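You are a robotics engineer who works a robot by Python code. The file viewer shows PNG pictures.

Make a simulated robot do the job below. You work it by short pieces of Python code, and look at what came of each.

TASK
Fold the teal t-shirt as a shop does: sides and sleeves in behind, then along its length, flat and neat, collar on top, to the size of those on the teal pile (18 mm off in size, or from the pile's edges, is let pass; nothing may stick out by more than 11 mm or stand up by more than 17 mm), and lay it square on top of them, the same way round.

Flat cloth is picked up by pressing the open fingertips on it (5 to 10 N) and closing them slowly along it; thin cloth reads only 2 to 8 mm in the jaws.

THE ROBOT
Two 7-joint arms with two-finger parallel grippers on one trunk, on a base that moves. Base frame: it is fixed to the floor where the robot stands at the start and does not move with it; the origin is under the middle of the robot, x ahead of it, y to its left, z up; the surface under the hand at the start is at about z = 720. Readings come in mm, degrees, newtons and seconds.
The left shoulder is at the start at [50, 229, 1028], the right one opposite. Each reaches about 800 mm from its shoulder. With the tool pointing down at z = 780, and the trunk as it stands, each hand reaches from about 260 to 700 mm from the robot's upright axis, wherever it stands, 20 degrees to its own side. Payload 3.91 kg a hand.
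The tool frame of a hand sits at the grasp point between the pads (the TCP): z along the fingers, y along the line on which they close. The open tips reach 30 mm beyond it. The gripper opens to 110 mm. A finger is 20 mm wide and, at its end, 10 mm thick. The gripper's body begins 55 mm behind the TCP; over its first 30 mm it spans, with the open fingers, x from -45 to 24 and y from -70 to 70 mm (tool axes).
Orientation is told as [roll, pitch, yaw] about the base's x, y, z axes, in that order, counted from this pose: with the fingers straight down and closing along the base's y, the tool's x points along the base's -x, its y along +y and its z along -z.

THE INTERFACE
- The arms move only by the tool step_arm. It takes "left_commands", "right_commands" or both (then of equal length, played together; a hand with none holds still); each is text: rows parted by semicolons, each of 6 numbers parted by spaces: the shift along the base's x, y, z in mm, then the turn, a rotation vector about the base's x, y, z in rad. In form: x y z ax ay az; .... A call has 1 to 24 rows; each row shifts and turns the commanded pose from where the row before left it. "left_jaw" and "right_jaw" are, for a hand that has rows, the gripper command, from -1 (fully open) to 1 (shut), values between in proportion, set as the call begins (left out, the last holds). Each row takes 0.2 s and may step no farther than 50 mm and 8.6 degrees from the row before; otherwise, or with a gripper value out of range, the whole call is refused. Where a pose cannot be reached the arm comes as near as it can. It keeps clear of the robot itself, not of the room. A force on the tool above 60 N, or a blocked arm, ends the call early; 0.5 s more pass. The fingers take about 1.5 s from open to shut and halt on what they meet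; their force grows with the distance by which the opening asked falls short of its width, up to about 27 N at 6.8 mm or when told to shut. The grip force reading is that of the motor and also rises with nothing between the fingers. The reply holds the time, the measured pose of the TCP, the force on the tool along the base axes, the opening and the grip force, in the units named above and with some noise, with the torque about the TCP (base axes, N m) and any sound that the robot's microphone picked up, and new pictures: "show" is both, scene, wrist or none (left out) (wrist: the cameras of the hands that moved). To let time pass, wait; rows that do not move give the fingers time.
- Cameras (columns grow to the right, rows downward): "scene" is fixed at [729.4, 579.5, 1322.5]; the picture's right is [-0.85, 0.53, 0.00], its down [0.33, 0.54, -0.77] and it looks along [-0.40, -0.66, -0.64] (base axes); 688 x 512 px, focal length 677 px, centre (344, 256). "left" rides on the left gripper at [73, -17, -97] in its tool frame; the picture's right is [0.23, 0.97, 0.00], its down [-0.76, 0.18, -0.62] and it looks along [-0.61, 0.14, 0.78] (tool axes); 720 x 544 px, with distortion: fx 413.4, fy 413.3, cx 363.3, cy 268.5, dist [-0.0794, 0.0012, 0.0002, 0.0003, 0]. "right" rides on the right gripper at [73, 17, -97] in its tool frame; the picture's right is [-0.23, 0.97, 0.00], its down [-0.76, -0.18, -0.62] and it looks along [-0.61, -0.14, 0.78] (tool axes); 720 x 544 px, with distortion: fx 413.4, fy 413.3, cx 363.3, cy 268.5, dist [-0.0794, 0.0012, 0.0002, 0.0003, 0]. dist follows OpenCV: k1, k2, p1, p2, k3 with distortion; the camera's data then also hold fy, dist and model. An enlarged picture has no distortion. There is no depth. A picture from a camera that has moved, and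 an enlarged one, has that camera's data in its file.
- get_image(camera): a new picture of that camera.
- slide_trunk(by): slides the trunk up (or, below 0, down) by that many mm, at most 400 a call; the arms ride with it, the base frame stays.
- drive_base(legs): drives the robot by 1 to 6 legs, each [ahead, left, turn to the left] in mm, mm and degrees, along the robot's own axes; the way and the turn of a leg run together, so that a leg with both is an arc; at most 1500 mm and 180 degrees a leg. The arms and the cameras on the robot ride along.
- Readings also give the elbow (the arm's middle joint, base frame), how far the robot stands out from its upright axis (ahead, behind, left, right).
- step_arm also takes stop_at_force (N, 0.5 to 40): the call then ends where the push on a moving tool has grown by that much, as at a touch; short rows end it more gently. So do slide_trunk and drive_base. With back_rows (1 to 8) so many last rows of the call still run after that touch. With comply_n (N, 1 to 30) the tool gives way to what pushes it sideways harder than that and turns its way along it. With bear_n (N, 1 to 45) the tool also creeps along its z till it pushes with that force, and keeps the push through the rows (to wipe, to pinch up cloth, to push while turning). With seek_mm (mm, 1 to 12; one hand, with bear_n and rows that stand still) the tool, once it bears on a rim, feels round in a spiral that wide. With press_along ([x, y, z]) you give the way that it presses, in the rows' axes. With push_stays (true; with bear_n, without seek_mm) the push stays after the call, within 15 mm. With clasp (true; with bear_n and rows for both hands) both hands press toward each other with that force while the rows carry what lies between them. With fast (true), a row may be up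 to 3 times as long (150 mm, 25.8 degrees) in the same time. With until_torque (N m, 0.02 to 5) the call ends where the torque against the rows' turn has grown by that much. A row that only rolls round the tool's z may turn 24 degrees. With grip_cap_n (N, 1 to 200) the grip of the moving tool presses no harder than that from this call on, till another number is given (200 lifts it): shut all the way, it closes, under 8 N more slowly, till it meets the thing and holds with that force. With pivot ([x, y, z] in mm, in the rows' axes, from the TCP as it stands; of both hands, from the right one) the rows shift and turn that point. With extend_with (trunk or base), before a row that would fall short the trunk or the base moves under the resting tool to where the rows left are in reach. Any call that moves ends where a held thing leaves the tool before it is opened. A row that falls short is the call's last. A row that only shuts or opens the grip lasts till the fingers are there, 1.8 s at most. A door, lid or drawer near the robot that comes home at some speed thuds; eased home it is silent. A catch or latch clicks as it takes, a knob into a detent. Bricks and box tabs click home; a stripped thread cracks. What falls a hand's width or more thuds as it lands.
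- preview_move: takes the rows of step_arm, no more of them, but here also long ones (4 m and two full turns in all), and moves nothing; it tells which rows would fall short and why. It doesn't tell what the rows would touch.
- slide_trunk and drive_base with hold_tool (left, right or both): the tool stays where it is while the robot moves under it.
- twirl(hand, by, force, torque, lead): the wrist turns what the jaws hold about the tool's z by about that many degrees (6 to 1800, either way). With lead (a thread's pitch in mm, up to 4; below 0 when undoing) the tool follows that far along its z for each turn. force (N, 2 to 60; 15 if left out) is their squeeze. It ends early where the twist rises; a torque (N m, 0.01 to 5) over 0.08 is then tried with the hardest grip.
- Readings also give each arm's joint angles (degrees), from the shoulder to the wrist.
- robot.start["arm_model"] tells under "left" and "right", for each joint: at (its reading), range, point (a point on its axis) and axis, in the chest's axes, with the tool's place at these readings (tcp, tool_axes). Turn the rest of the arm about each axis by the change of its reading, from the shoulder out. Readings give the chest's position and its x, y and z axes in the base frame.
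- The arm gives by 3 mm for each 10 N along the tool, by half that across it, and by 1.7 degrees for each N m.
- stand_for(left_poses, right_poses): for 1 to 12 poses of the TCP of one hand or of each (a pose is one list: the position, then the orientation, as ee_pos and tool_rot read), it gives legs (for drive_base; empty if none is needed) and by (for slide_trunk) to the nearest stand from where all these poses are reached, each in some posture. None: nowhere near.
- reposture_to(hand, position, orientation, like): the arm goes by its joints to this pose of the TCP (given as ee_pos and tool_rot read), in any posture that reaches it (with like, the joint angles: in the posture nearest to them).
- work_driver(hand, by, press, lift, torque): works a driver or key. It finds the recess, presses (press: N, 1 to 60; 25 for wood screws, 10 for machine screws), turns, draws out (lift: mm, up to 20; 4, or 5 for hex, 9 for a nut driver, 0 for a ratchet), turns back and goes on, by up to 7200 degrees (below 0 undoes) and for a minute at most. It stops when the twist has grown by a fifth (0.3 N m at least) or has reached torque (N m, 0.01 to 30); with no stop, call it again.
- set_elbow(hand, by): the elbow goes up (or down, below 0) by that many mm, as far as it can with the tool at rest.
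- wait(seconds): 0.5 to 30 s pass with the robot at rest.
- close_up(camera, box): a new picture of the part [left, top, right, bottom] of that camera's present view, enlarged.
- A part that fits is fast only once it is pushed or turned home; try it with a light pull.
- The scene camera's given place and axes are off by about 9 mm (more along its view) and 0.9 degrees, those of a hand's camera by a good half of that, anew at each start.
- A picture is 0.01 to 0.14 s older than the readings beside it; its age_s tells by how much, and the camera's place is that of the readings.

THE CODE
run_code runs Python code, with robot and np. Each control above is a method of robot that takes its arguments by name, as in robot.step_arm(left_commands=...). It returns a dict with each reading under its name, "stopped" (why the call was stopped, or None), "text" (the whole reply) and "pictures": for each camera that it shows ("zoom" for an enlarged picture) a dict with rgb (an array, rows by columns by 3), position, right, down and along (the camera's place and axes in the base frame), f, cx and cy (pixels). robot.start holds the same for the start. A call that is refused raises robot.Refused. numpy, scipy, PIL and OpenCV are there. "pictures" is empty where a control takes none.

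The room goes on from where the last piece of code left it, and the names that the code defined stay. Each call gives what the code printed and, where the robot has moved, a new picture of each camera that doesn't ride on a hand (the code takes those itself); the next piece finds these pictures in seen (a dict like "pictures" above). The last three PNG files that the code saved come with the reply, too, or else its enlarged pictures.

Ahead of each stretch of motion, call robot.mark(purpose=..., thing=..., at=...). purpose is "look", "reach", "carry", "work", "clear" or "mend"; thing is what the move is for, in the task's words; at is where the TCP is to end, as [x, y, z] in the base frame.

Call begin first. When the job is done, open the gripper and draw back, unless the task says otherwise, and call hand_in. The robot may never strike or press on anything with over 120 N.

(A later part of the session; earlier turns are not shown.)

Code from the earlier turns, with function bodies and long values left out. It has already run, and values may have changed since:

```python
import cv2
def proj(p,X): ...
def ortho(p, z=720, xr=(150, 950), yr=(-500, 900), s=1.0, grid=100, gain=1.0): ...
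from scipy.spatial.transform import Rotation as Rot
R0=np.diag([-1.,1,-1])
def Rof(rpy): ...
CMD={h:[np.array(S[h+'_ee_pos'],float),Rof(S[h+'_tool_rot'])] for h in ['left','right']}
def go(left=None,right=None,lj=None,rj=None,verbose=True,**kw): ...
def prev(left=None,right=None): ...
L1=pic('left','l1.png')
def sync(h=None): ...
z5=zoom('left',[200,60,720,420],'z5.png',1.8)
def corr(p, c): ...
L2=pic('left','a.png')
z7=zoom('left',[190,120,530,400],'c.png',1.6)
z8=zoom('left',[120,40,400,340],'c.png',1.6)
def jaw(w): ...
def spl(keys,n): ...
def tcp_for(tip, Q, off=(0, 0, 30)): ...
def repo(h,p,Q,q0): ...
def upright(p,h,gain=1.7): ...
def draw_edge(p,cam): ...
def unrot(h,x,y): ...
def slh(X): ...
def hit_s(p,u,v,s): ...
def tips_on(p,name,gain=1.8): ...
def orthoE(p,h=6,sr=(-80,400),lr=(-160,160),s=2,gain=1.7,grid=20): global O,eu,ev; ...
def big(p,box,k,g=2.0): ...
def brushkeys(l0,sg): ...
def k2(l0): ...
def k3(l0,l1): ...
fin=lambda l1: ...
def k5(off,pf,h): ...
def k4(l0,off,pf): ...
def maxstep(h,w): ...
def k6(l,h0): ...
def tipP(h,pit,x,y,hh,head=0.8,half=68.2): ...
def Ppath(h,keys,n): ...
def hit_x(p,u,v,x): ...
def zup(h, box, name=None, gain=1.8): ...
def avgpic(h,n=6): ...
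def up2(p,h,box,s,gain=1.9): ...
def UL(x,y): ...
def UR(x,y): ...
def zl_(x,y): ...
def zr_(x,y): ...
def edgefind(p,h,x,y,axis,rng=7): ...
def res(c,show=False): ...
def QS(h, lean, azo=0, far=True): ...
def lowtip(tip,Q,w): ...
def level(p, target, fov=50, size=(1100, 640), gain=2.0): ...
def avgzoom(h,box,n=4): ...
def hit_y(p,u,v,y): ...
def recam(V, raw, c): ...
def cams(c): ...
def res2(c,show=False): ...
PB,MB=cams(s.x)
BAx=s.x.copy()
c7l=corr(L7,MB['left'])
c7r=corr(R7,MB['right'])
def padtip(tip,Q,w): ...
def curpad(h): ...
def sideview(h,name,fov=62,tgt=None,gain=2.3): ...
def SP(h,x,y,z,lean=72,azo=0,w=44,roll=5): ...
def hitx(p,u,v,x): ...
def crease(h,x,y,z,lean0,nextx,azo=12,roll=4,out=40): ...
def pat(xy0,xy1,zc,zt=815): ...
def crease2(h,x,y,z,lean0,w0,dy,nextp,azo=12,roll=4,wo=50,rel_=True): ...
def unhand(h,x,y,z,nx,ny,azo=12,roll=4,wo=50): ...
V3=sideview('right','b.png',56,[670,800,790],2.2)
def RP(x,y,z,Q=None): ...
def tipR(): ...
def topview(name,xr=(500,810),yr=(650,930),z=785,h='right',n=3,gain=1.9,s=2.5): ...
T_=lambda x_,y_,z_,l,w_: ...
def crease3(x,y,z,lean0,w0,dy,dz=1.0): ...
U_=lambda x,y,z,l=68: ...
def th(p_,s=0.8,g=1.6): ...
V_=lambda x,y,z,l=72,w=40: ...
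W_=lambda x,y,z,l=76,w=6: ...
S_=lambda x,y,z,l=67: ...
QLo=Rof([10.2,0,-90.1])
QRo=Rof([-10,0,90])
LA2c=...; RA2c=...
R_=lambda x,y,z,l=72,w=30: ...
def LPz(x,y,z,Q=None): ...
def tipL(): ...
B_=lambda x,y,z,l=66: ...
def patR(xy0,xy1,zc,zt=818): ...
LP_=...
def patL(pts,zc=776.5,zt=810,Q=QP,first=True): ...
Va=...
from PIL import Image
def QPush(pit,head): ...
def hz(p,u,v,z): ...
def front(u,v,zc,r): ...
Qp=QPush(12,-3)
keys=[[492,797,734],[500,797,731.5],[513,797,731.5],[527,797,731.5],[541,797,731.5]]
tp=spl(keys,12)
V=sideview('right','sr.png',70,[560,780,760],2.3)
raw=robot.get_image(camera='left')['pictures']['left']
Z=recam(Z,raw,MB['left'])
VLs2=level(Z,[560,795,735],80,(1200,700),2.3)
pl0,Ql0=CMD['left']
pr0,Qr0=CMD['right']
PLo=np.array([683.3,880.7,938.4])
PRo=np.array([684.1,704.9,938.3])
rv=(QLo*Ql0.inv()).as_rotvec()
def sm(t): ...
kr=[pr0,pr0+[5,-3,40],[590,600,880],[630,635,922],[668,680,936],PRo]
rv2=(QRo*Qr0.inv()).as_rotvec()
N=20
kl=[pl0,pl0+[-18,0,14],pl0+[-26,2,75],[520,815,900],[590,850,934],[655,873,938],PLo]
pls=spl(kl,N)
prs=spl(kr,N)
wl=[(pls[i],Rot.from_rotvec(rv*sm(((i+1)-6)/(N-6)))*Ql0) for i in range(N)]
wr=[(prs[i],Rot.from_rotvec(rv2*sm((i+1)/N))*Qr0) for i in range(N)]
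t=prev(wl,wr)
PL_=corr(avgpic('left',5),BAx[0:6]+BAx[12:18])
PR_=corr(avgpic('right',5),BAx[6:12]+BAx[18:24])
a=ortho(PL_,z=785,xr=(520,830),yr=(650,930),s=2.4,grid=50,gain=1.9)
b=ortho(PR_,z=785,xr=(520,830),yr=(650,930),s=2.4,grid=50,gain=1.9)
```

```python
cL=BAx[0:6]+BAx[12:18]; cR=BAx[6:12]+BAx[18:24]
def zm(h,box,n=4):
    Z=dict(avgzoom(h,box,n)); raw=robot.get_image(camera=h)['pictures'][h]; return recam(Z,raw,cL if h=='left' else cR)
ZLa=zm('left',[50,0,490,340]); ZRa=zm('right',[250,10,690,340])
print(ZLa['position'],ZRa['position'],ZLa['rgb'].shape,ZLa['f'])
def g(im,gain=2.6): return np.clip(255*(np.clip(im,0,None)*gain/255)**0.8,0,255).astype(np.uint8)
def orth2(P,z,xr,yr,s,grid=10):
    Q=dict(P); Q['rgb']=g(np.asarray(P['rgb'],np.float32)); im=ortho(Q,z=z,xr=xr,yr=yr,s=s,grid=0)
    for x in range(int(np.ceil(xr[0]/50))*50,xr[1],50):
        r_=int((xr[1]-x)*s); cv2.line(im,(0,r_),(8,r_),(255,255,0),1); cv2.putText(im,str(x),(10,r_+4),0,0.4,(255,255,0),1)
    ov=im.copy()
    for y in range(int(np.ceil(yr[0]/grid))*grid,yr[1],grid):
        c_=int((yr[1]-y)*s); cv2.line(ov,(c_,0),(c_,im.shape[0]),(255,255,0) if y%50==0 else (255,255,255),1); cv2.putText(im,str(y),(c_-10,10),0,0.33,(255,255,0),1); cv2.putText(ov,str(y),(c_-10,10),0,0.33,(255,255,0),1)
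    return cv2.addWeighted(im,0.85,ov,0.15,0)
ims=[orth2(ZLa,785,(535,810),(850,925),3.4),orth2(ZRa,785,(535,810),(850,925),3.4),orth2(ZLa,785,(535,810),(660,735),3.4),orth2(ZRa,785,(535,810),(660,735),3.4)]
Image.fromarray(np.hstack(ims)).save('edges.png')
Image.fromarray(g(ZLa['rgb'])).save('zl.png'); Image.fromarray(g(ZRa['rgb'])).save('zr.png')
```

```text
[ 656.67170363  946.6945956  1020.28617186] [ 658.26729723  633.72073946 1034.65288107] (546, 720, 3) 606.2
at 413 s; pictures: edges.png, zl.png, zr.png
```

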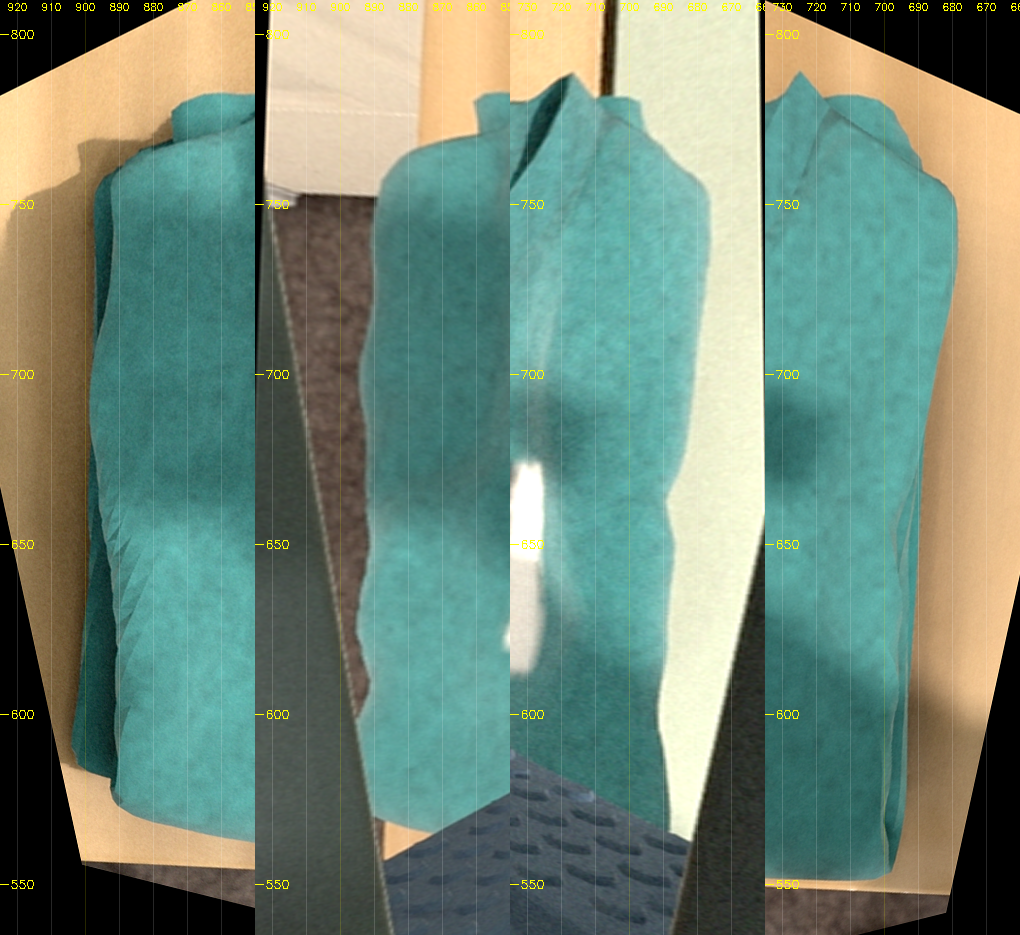

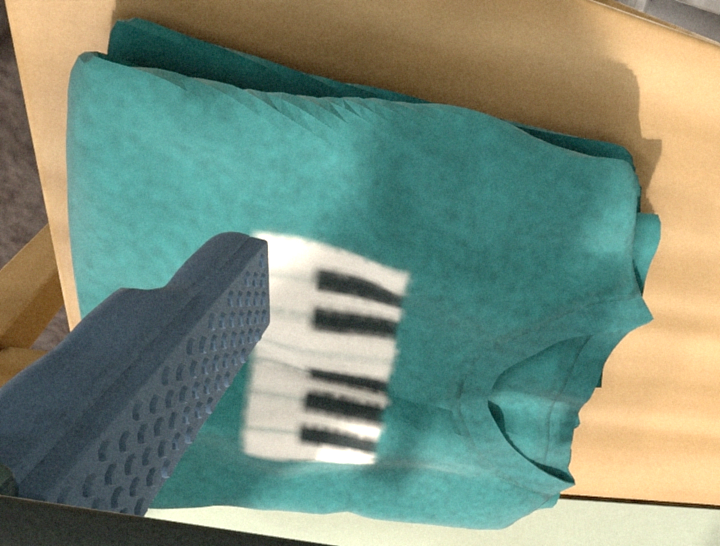

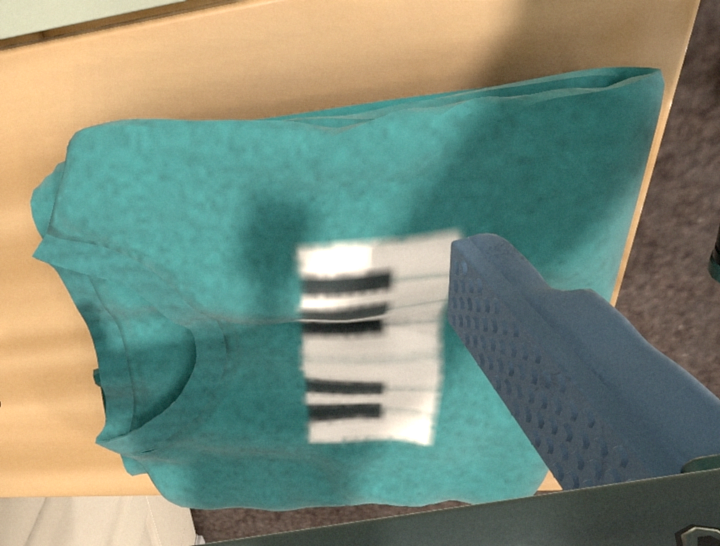

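```python
cands={k:v for k,v in list(globals().items()) if isinstance(v,dict) and 'rgb' in v and 'position' in v}
for k,v in cands.items(): print(k,np.round(v['position']),np.round(v['along'],2),np.asarray(v['rgb']).shape)
th_=[]
for k,v in cands.items():
    im=np.asarray(v['rgb'],np.float32); im=cv2.resize(im,(170,128)); im=np.clip(im*110/max(im.mean(),1),0,255).astype(np.uint8).copy(); cv2.putText(im,k,(2,14),0,0.5,(255,255,0),2); th_.append(im)
while len(th_)%8: th_.append(np.zeros_like(th_[0]))
Image.fromarray(np.vstack([np.hstack(th_[i:i+8]) for i in range(0,len(th_),8)])).save('thumbs.png')
print(BAx.round(2)); print(MB)
```

```text
P [387. 785. 905.] [ 0.72  0.1  -0.69] (544, 720, 3)
z1 [ 650.  954. 1030.] [ 0.28 -0.61 -0.74] (546, 720, 3)
z2 [ 729.  580. 1322.] [-0.4  -0.66 -0.64] (512, 688, 3)
z3 [ 650.  954. 1030.] [ 0.28 -0.61 -0.74] (546, 720, 3)
S [ 729.  580. 1322.] [-0.4  -0.66 -0.64] (512, 688, 3)
L1 [ 373.  544. 1119.] [ 0.53  0.33 -0.78] (544, 720, 3)
z4 [ 652.  631. 1031.] [ 0.28  0.61 -0.75] (546, 720, 3)
z5 [ 373.  544. 1119.] [ 0.53  0.33 -0.78] (546, 720, 3)
z6 [ 729.  580. 1322.] [-0.4  -0.66 -0.64] (512, 688, 3)
sc [ 729.  580. 1322.] [-0.4  -0.66 -0.64] (512, 688, 3)
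l0 [ 348.  279. 1126.] [ 0.61  0.14 -0.78] (544, 720, 3)
r0 [ 334.  -67. 1118.] [ 0.61 -0.15 -0.78] (544, 720, 3)
s_ [ 724.  575. 1319.] [-0.41 -0.65 -0.64] (512, 688, 3)
L2 [ 417.  776. 1118.] [ 0.53  0.33 -0.78] (544, 720, 3)
R2 [ 379.  166. 1118.] [ 0.61 -0.14 -0.78] (544, 720, 3)
z7 [ 417.  776. 1118.] [ 0.53  0.33 -0.78] (546, 720, 3)
z8 [ 417.  776. 1118.] [ 0.53  0.33 -0.78] (546, 720, 3)
cl [ 651.  946. 1024.] [ 0.27 -0.61 -0.74] (544, 720, 3)
La [ 650.  954. 1030.] [ 0.28 -0.61 -0.74] (544, 720, 3)
Ra [ 652.  631. 1031.] [ 0.28  0.61 -0.75] (544, 720, 3)
zs [ 729.  580. 1322.] [-0.4  -0.66 -0.64] (512, 688, 3)
zl [ 650.  954. 1030.] [ 0.28 -0.61 -0.74] (546, 720, 3)
zr [ 652.  631. 1031.] [ 0.28  0.61 -0.75] (546, 720, 3)
zs_ [ 724.  575. 1319.] [-0.41 -0.65 -0.64] (512, 688, 3)
Ra_ [718. 106. 927.] [-0.35 -0.51 -0.78] (544, 720, 3)
L3 [ 535.  273. 1054.] [ 0.61  0.14 -0.78] (544, 720, 3)
R3 [573.  86. 985.] [-0.6   0.19 -0.78] (544, 720, 3)
L4 [ 316.  311. 1054.] [ 0.61  0.14 -0.78] (544, 720, 3)
R4 [351. 124. 985.] [-0.59  0.19 -0.78] (544, 720, 3)
cr [ 657.  631. 1033.] [ 0.28  0.61 -0.74] (544, 720, 3)
sc2 [ 724.  575. 1319.] [-0.41 -0.65 -0.64] (512, 688, 3)
L5 [548. 423. 918.] [ 0.39 -0.62 -0.67] (544, 720, 3)
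R5 [532. 116. 918.] [ 0.46  0.58 -0.67] (544, 720, 3)
L6 [422. 418. 905.] [ 0.15 -0.62 -0.77] (544, 720, 3)
R6 [409. 134. 906.] [ 0.21  0.6  -0.77] (544, 720, 3)
L7 [ 594.  940. 1103.] [ 0.44 -0.63 -0.64] (544, 720, 3)
R7 [ 580.  657. 1104.] [ 0.51  0.58 -0.64] (544, 720, 3)
L8 [ 650.  954. 1030.] [ 0.28 -0.61 -0.74] (544, 720, 3)
R8 [ 652.  631. 1031.] [ 0.28  0.61 -0.75] (544, 720, 3)
zl2 [ 650.  954. 1030.] [ 0.28 -0.61 -0.74] (546, 720, 3)
zr2 [ 652.  631. 1031.] [ 0.28  0.61 -0.75] (546, 720, 3)
L9 [ 650.  954. 1030.] [ 0.28 -0.61 -0.74] (544, 720, 3)
R9 [ 652.  631. 1031.] [ 0.28  0.61 -0.75] (544, 720, 3)
Lc [ 651.  946. 1024.] [ 0.27 -0.61 -0.74] (544, 720, 3)
Rc [ 657.  631. 1033.] [ 0.28  0.61 -0.74] (544, 720, 3)
z2_ [ 652.  631. 1031.] [ 0.28  0.61 -0.75] (546, 720, 3)
LA [ 650.  954. 1030.] [ 0.28 -0.61 -0.74] (544, 720, 3)
RA [ 652.  631. 1031.] [ 0.28  0.61 -0.75] (544, 720, 3)
LB [ 650.  958. 1018.] [ 0.28 -0.61 -0.74] (544, 720, 3)
RB [ 651.  627. 1037.] [ 0.26  0.61 -0.75] (544, 720, 3)
LS [ 772. 1059.  856.] [-0.61 -0.76 -0.24] (544, 720, 3)
RS [774. 536. 856.] [-0.61  0.76 -0.24] (544, 720, 3)
ZL [ 772. 1059.  856.] [-0.61 -0.76 -0.24] (546, 720, 3)
ZR [774. 536. 856.] [-0.61  0.76 -0.24] (546, 720, 3)
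VL [ 772. 1059.  856.] [-0.41 -0.83 -0.37] (620, 1200, 3)
VR [774. 536. 856.] [-0.42  0.82 -0.38] (620, 1200, 3)
c7l [ 598.  933. 1096.] [ 0.44 -0.63 -0.63] (544, 720, 3)
c7r [ 587.  659. 1107.] [ 0.5   0.58 -0.64] (544, 720, 3)
V1 [703. 598. 837.] [-0.26  0.91 -0.32] (700, 1200, 3)
V2 [771. 538. 863.] [-0.23  0.94 -0.24] (700, 1200, 3)
V3 [771. 538. 863.] [-0.35  0.9  -0.25] (700, 1200, 3)
V4 [708. 521. 823.] [-0.22  0.95 -0.24] (700, 1200, 3)
V0 [708. 581. 850.] [-0.29  0.87 -0.41] (700, 1200, 3)
LT [ 630.  894. 1040.] [ 0.21 -0.44 -0.88] (544, 720, 3)
LTc [ 632.  889. 1030.] [ 0.21 -0.44 -0.87] (544, 720, 3)
RS2 [774. 535. 856.] [-0.61  0.76 -0.24] (544, 720, 3)
RS2c [766. 537. 864.] [-0.61  0.75 -0.24] (544, 720, 3)
ZR2 [766. 537. 864.] [-0.61  0.75 -0.24] (546, 720, 3)
VR2 [766. 537. 864.] [-0.38  0.8  -0.46] (700, 1200, 3)
LTo [ 632.  889. 1030.] [ 0.21 -0.44 -0.87] (544, 720, 3)
V5 [771. 538. 863.] [-0.24  0.95 -0.2 ] (700, 1200, 3)
S0 [ 729.  580. 1322.] [-0.4  -0.66 -0.64] (512, 688, 3)
RT [684. 658. 941.] [ 0.14  0.83 -0.53] (544, 720, 3)
RTc [691. 660. 942.] [ 0.14  0.83 -0.53] (544, 720, 3)
LN [718. 976. 861.] [-0.43 -0.87 -0.25] (544, 720, 3)
Vp [703. 934. 847.] [-0.24 -0.88 -0.41] (700, 1200, 3)
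Va [710. 489. 793.] [-0.18  0.98 -0.03] (700, 1200, 3)
Vb [741. 943. 896.] [-0.36 -0.72 -0.59] (700, 1200, 3)
LA2 [ 650.  956. 1030.] [ 0.27 -0.61 -0.74] (544, 720, 3)
RA2 [ 653.  631. 1030.] [ 0.27  0.61 -0.74] (544, 720, 3)
LA2c [ 658.  948. 1020.] [ 0.28 -0.61 -0.74] (544, 720, 3)
RA2c [ 658.  633. 1033.] [ 0.27  0.6  -0.75] (544, 720, 3)
LP_ [ 657.  947. 1021.] [ 0.28 -0.61 -0.74] (544, 720, 3)
V [615. 479. 796.] [-0.18  0.98 -0.12] (700, 1200, 3)
VRs [615. 479. 796.] [-0.24  0.96 -0.12] (700, 1200, 3)
Z [447. 788. 833.] [ 0.77  0.09 -0.64] (546, 720, 3)
raw [439. 787. 840.] [ 0.76  0.1  -0.64] (544, 720, 3)
VLs [395. 786. 897.] [ 0.7   0.04 -0.71] (700, 1200, 3)
VLs2 [447. 788. 833.] [ 0.75  0.05 -0.66] (700, 1200, 3)
PL_ [ 657.  947. 1020.] [ 0.28 -0.61 -0.74] (544, 720, 3)
PR_ [ 658.  634. 1035.] [ 0.27  0.6  -0.76] (544, 720, 3)
ZLa [ 657.  947. 1020.] [ 0.28 -0.61 -0.74] (546, 720, 3)
ZRa [ 658.  634. 1035.] [ 0.27  0.6  -0.76] (546, 720, 3)
[  -0.39    0.18   11.01   -0.24   -0.08   -0.29   -6.66    3.7     2.19
    0.13    0.16    0.01    3.96   -0.26    2.18   -0.13    0.2    -0.11
    1.54    0.52   -1.25    0.66    0.1    -0.01   -0.7    -2.     -1.85
    0.09   -0.15   -0.06    1.28    4.59    1.98   -0.35    0.16    0.08
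   -2.59  133.55 -149.12  231.51 -224.95  727.72  763.66  834.98  787.78
  758.63  723.58  786.58  737.29  899.69  790.85  729.85  681.24  790.1
  649.79  841.75  791.7   590.45  845.93  792.36  643.6   731.65  795.1
  582.02  735.96  793.35  761.05  869.88  786.11]
{'left': array([-0.38884697,  0.17859217, 11.00886543, -0.24306565, -0.0843873 ,
       -0.28632793]), 'right': array([-6.66039912,  3.69913165,  2.191743  ,  0.13425955,  0.15733006,
        0.00882252])}
at 413 s; pictures: thumbs.png
```

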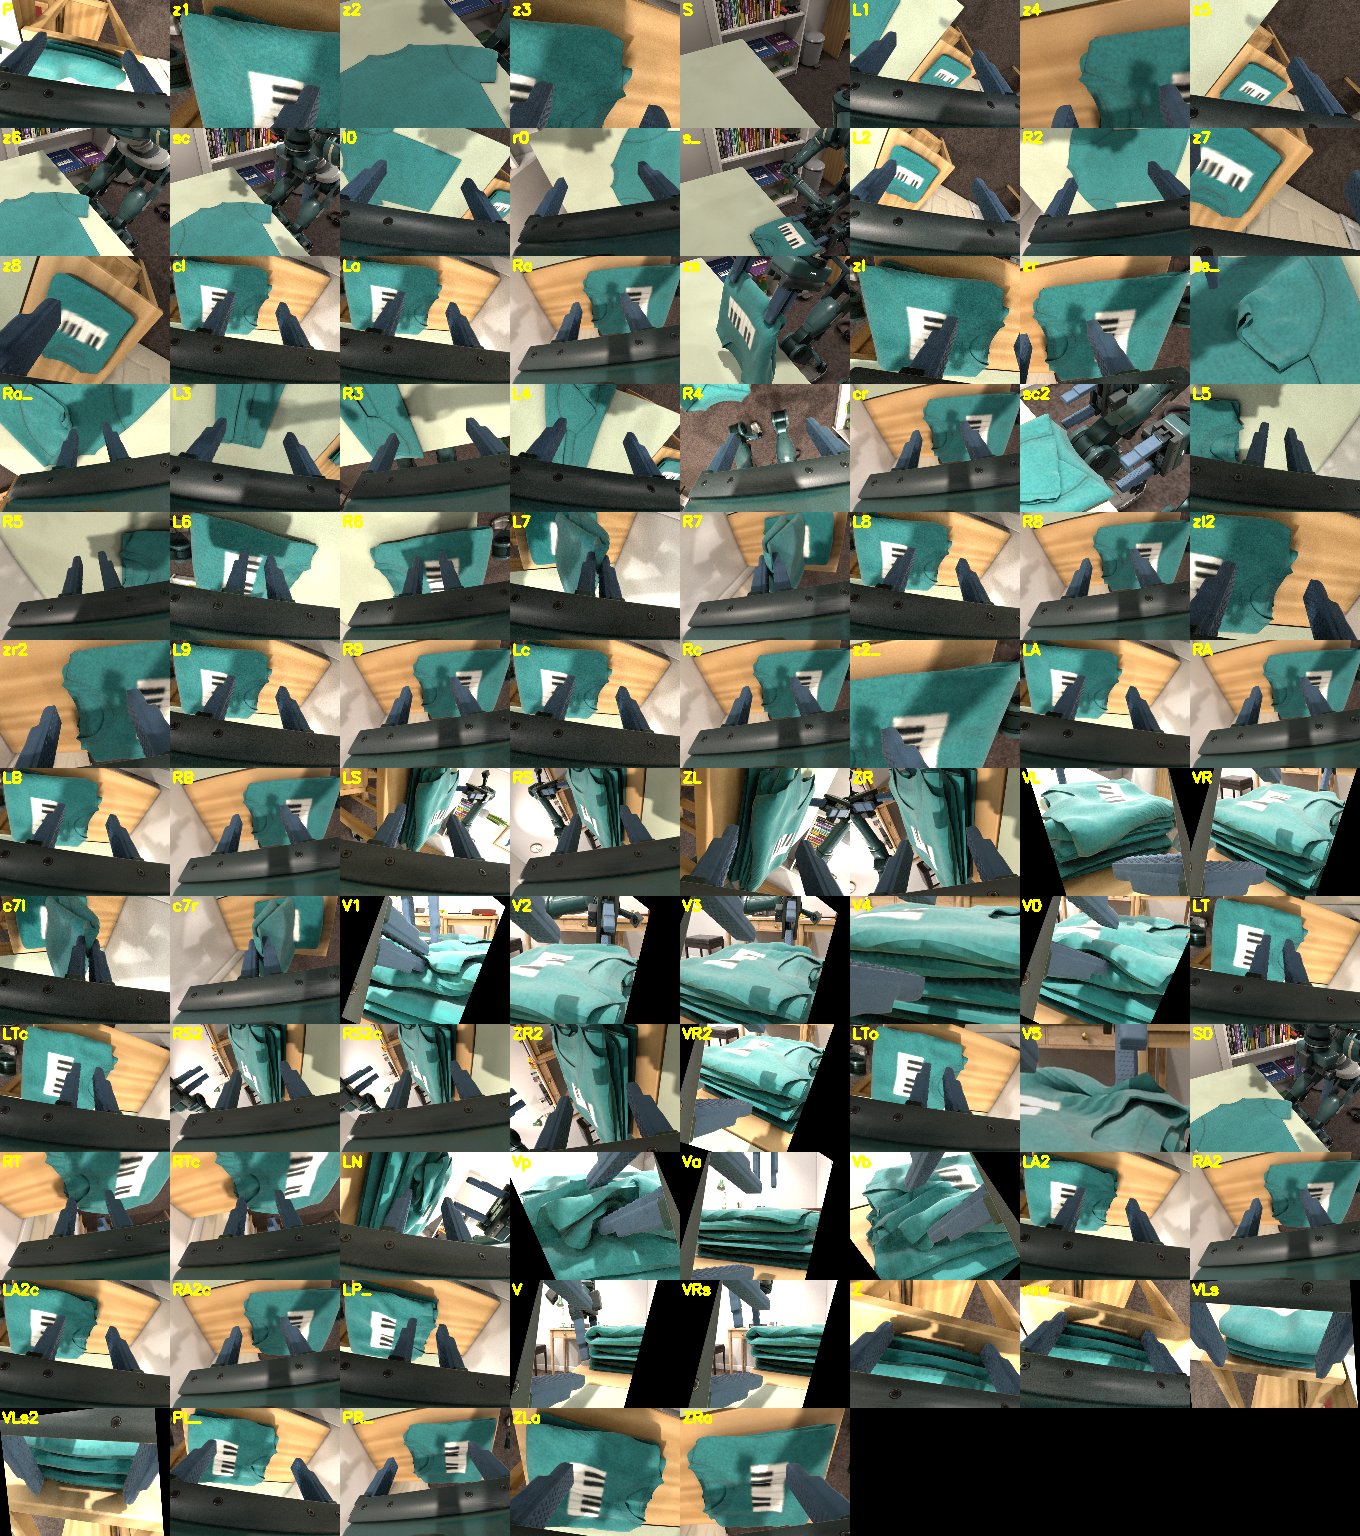

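```python
z8c=recam(z8,L2,MB['left']); z7c=recam(z7,L2,MB['left']); z5c=recam(z5,L1,MB['left'])
def o3(P,z,xr,yr,s,gain=2.4):
    Q=dict(P); Q['rgb']=g(np.asarray(P['rgb'],np.float32),gain); return ortho(Q,z=z,xr=xr,yr=yr,s=s,grid=50)
a=o3(z8c,762,(520,850),(660,940),2.5,1.8); b=o3(z5c,762,(520,850),(660,940),2.5,1.8)
Image.fromarray(np.hstack([a,b])).save('pile0.png')
a=o3(c7l,757,(520,850),(660,940),2.5); b=o3(c7r,757,(520,850),(660,940),2.5)
Image.fromarray(np.hstack([a,b])).save('pile1.png')
a=o3(ZLa,757,(520,850),(660,940),2.5); b=o3(ZRa,757,(520,850),(660,940),2.5)
Image.fromarray(np.hstack([a,b])).save('pile2.png')
```

```text
at 413 s; pictures: pile0.png, pile1.png, pile2.png
```

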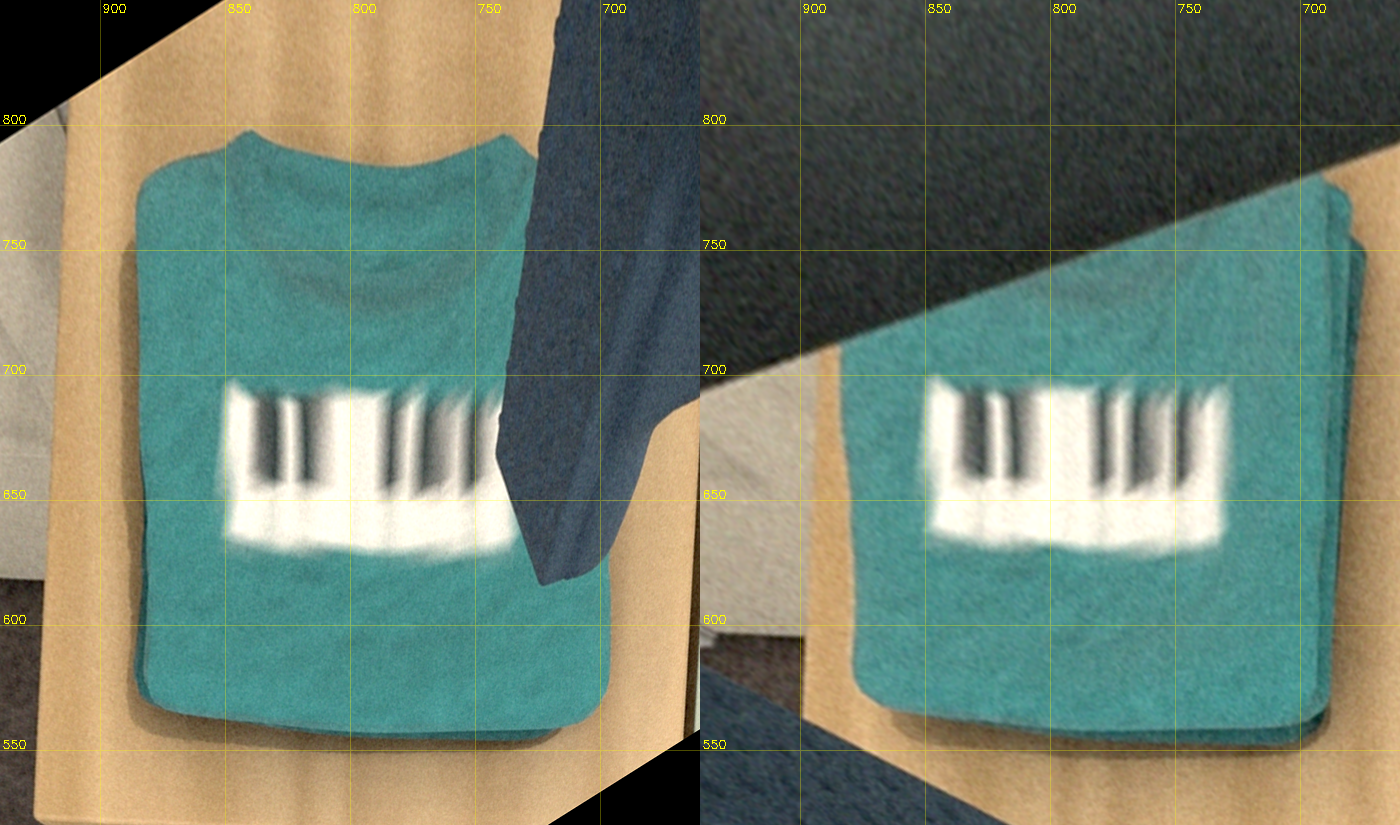

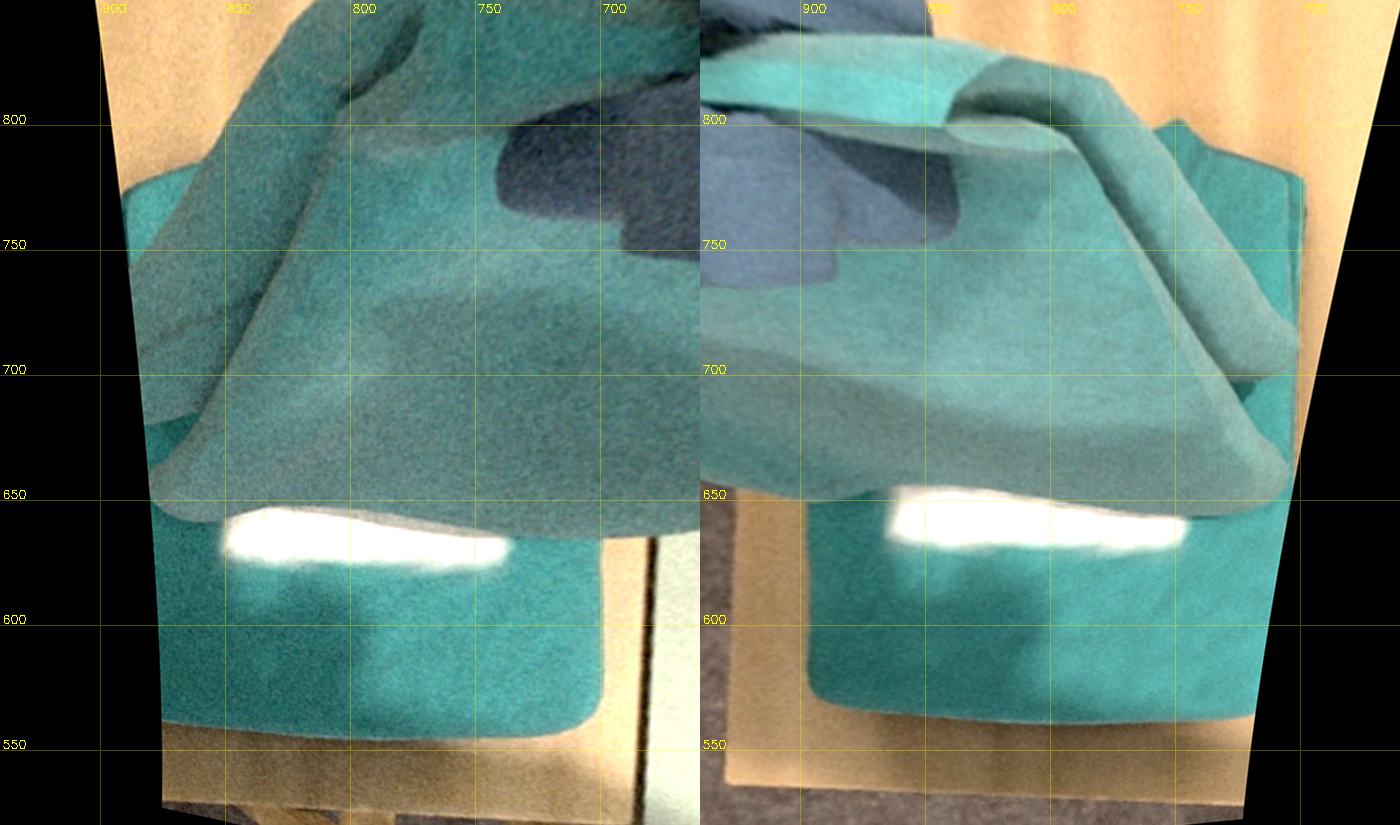

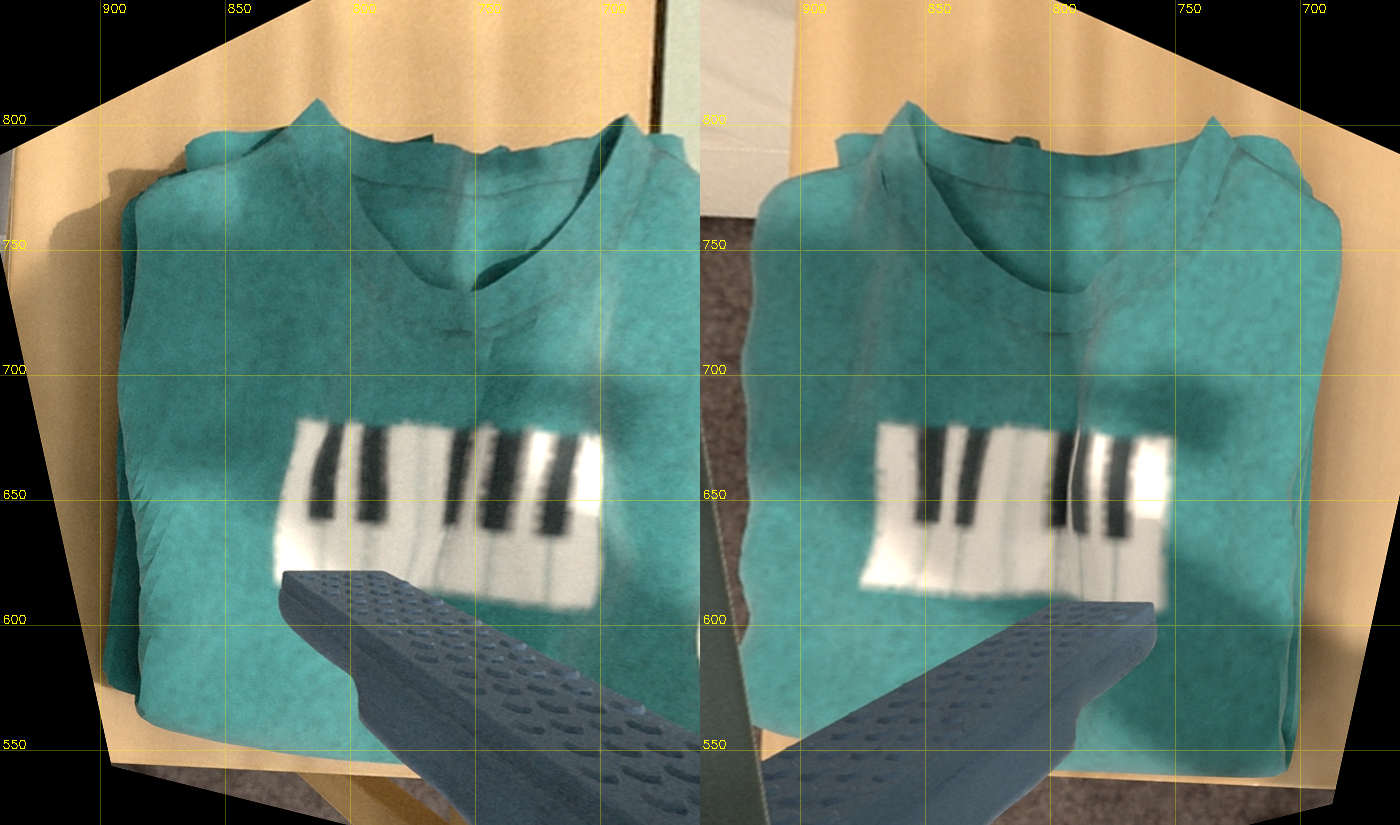

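```python
ims=[o3(LA2c,785,(500,790),(650,920),1.9),o3(RA2c,785,(500,790),(650,920),1.9),o3(LP_,785,(500,790),(650,920),1.9)]
im2=[o3(ZLa,785,(530,820),(650,920),1.9),o3(ZRa,785,(530,820),(650,920),1.9),np.zeros_like(ims[0])]
Image.fromarray(np.vstack([np.hstack(ims),np.hstack(im2)])).save('cmp.png')
Image.fromarray(np.vstack([Va['rgb'],V3['rgb']])).save('old.png')
import glob,os
print(sorted([(round(os.path.getmtime(f)),f) for f in glob.glob('*.png')])[-45:])
```

```text
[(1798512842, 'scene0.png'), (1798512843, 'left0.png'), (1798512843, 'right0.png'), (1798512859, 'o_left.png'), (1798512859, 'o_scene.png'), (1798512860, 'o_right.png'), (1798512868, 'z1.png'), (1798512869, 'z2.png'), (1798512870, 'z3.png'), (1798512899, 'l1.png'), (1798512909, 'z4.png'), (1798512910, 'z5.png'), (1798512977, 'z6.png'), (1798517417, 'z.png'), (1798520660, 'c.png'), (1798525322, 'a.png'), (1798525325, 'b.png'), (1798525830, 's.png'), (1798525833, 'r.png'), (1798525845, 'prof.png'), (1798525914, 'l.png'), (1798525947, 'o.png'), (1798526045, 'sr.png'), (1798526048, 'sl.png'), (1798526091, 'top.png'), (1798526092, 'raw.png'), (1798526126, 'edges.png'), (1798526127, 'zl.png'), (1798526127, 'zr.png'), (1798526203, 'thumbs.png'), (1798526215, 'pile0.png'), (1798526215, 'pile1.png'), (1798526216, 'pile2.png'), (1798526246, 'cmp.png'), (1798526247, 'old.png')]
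at 413 s; pictures: cmp.png, old.png
```

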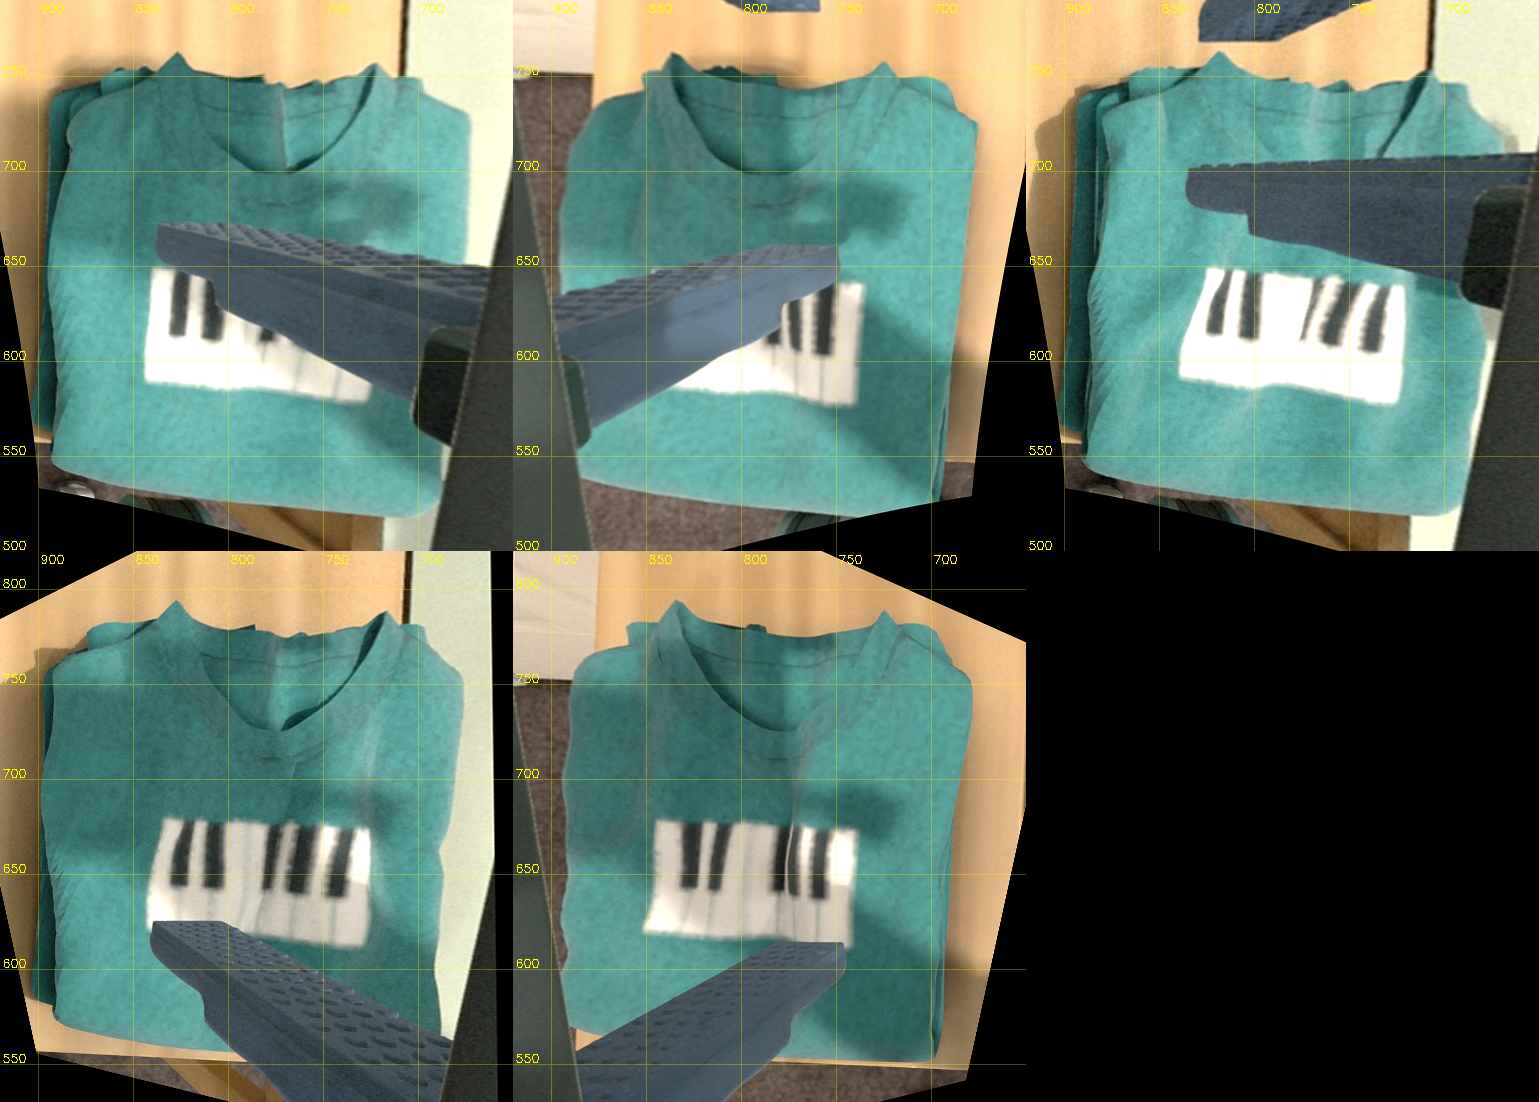

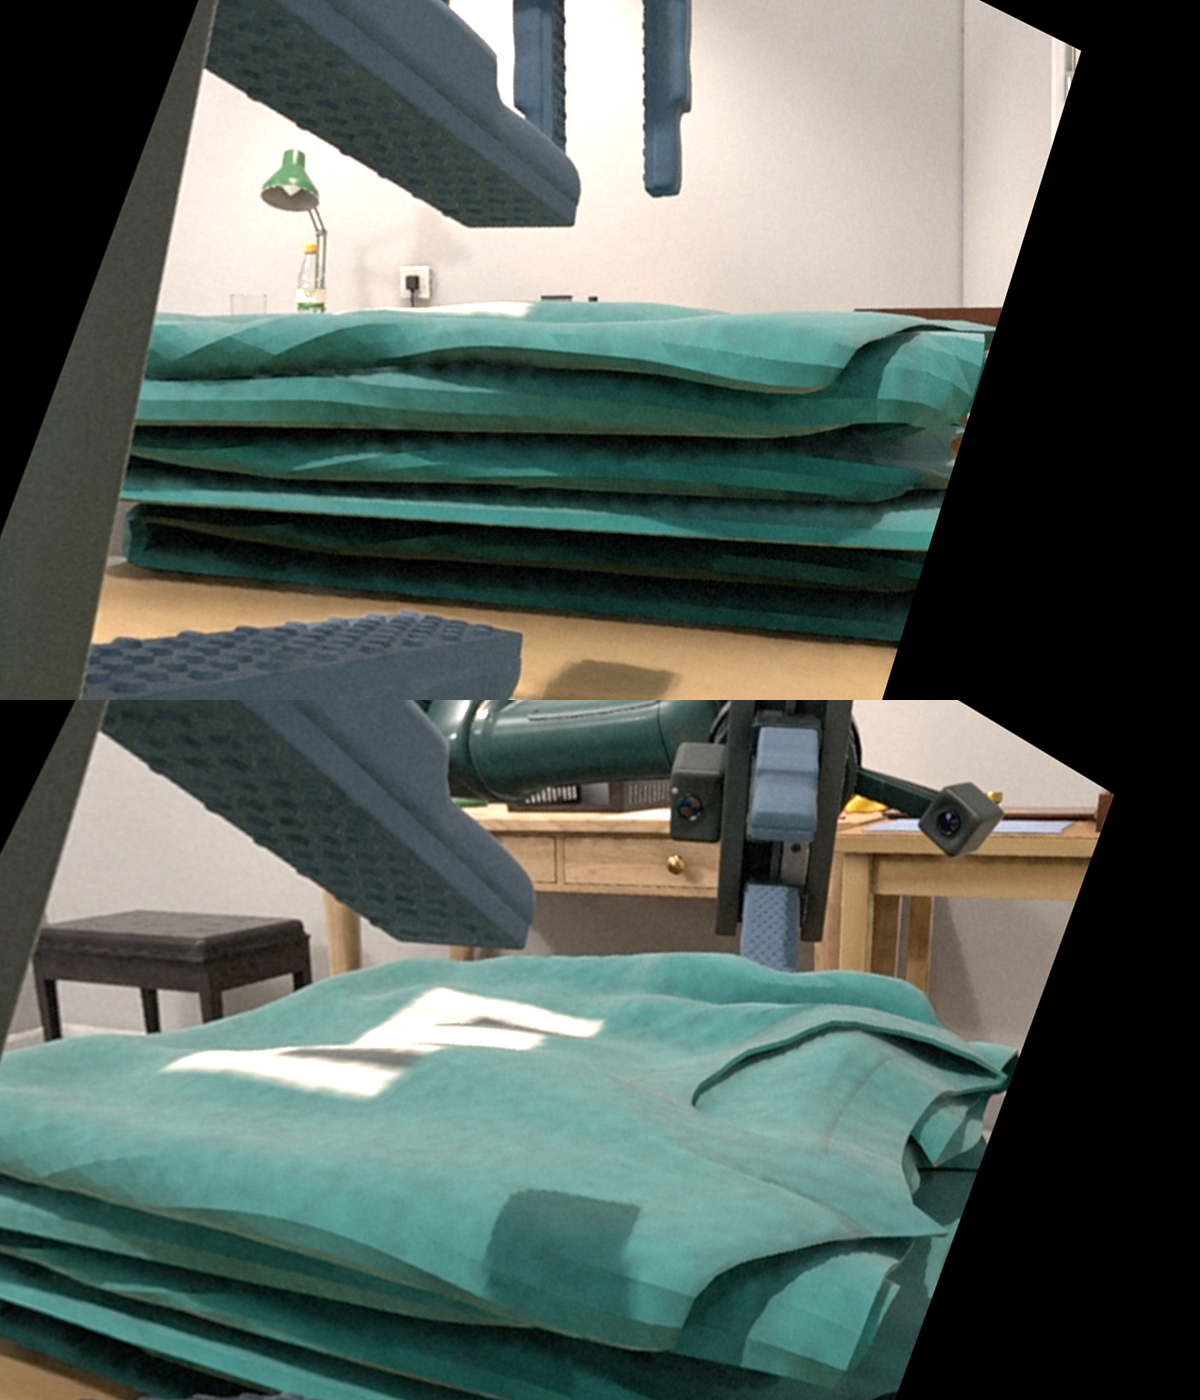

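```python
def stereo(PA,PB,xr=(545,800),yr=(670,905),zs=np.arange(765,820,1.0),s=1.5,sig=7):
    def prep(P,z):
        Q=dict(P); Q['rgb']=np.asarray(P['rgb'],np.float32)
        xs=np.arange(xr[1],xr[0],-1/s); ys=np.arange(yr[1],yr[0],-1/s); X,Y=np.meshgrid(xs,ys,indexing='ij')
        uv=np.nan_to_num(proj(Q,np.stack([X,Y,np.full_like(X,z)],-1)),nan=-99).astype(np.float32)
        im=cv2.remap(Q['rgb'][...,1]+Q['rgb'][...,2],uv[...,0],uv[...,1],cv2.INTER_LINEAR); im=np.log(im+5)
        d=cv2.GaussianBlur(im,(0,0),1.0*s)-cv2.GaussianBlur(im,(0,0),3.0*s)
        return np.clip(d,-0.02,0.02)
    C=[]
    for z in zs:
        a=prep(PA,z); b=prep(PB,z); G=lambda u:cv2.GaussianBlur(u,(0,0),sig*s)
        C.append(G(a*b)/np.sqrt(G(a*a)*G(b*b)+1e-14))
    C=np.array(C); k=C.argmax(0); return zs[k],C.max(0),dict(xr=xr,yr=yr,s=s)
ZL8=zm('left',[50,0,490,340],14); ZR8=zm('right',[250,10,690,340],14)
Hm,Cm,inf=stereo(ZL8,ZR8)
def showH(Hm,Cm,inf,name,th=0.35):
    im=cv2.applyColorMap(np.clip((Hm-775)*255/35,0,255).astype(np.uint8),cv2.COLORMAP_JET)[...,::-1].copy(); im[Cm<th]=40
    im=cv2.resize(im,None,fx=2,fy=2,interpolation=cv2.INTER_NEAREST)
    s=inf['s']
    for x in range(560,inf['xr'][1],20):
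        for y in range(690,inf['yr'][1],20):
            i=int((inf['xr'][1]-x)*s); j=int((inf['yr'][1]-y)*s)
            if Cm[i,j]>th: cv2.putText(im,str(int(Hm[i,j])),(2*j-12,2*i+4),0,0.4,(0,0,0),1)
        cv2.putText(im,str(x),(0,int((inf['xr'][1]-x)*s*2)),0,0.4,(255,255,255),1)
    for y in range(690,inf['yr'][1],20): cv2.putText(im,str(y),(int((inf['yr'][1]-y)*s*2)-12,12),0,0.4,(255,255,255),1)
    Image.fromarray(im).save(name)
showH(Hm,Cm,inf,'H.png'); print(np.percentile(Cm,[10,50,90]))
```

```text
[0.19048874 0.50036383 0.72492847]
at 413 s; pictures: H.png
```

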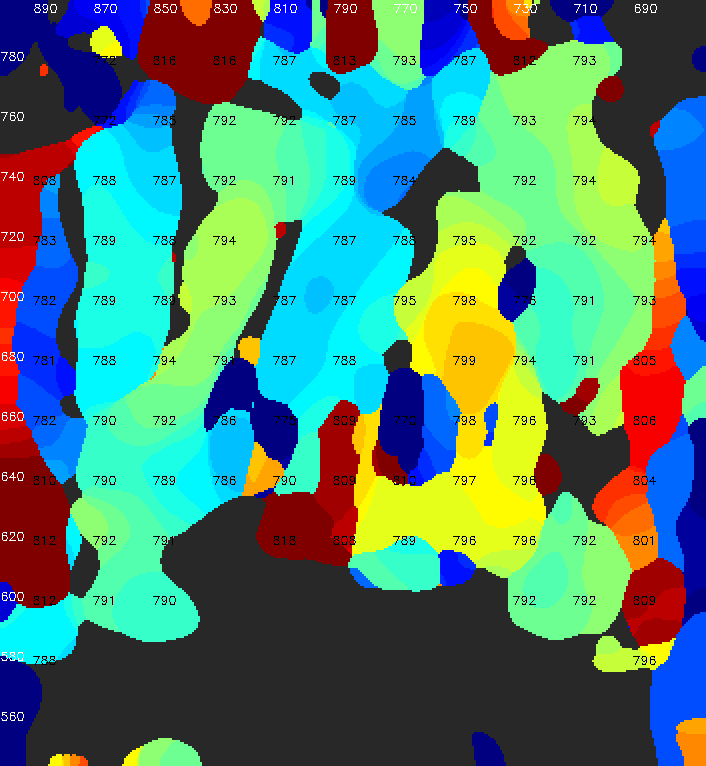

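```python
def QN(h,lean,head=-2.5):
    return Rot.from_euler('z',head,degrees=True)*Rot.from_euler('x',-lean if h=='left' else lean,degrees=True)*Rof([0,0,-90 if h=='left' else 90])
def NP(h,x,y,z,lean=12): Q=QN(h,lean); return tcp_for([x,y,z],Q),Q
print((QN('left',12).as_matrix()@R0).round(2))
sync()
n=9
def path_in(h,tip):
    p0,Q0=CMD[h]; t0=p0+Q0.as_matrix()@R0@np.array([0,0,30.]); sg=1 if h=='left' else -1
    tip=np.array(tip,float)
    ks=[t0,[(t0[0]+tip[0])/2,tip[1]-sg*4,855],[tip[0],tip[1]+sg*4,800],tip]
    T=spl(ks,n); Q1=QN(h,12); rv=(Q1*Q0.inv()).as_rotvec()
    out=[]
    for i in range(n):
        Q=Rot.from_rotvec(rv*sm((i+1)/(n-1)))*Q0; out.append((tcp_for(T[i],Q),Q))
    return out
wl=path_in('left',[714,914,771]); wr=path_in('right',[728,660,772])
t=prev(wl,wr); print(t)
for a,b in zip(wl,wr): print(a[0].round(0),b[0].round(0))
assert 'every row' in t
robot.mark(purpose="mend",thing="teal t-shirt (nudge the shoulder edges in)",at=[round(float(a)) for a in wl[-1][0]])
r=go(wl,wr,lj=jaw(38),rj=jaw(30))
def own(h,tgt,fov=60,box=None):
    Z=dict(avgzoom(h,box or [130,0,600,355],4)); raw=robot.get_image(camera=h)['pictures'][h]; Z=recam(Z,raw,MB[h])
    return level(Z,tgt,fov,(900,620),2.3)
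A=own('left',[714,895,780],66); B=own('right',[728,680,780],66)
Image.fromarray(np.vstack([A['rgb'],B['rgb']])).save('own.png')
```

```text
[[ 0.04  1.   -0.01]
 [ 0.98 -0.04 -0.21]
 [-0.21 -0.   -0.98]]
every row is in reach
[688. 893. 920.] [692. 686. 921.]
[693. 905. 903.] [699. 671. 903.]
[698. 912. 885.] [706. 662. 885.]
[704. 917. 865.] [714. 657. 865.]
[710. 921. 846.] [723. 653. 845.]
[713. 923. 830.] [727. 651. 830.]
[714. 923. 817.] [727. 651. 818.]
[714. 923. 807.] [728. 651. 808.]
[714. 920. 800.] [728. 654. 801.]
t=415.2 stopped=None
 left pos [713.4 920.1 800.5] rot [  0.  -12.  -92.3] F [-0.3  0.8  0.2] w 37.8 gf 0.1
 right pos [727.4 654.  800.8] rot [ -0.3 -12.   87.6] F [ 0.  -1.2  0.2] w 30.2 gf 0.0
at 415 s; pictures: scene, own.png
```

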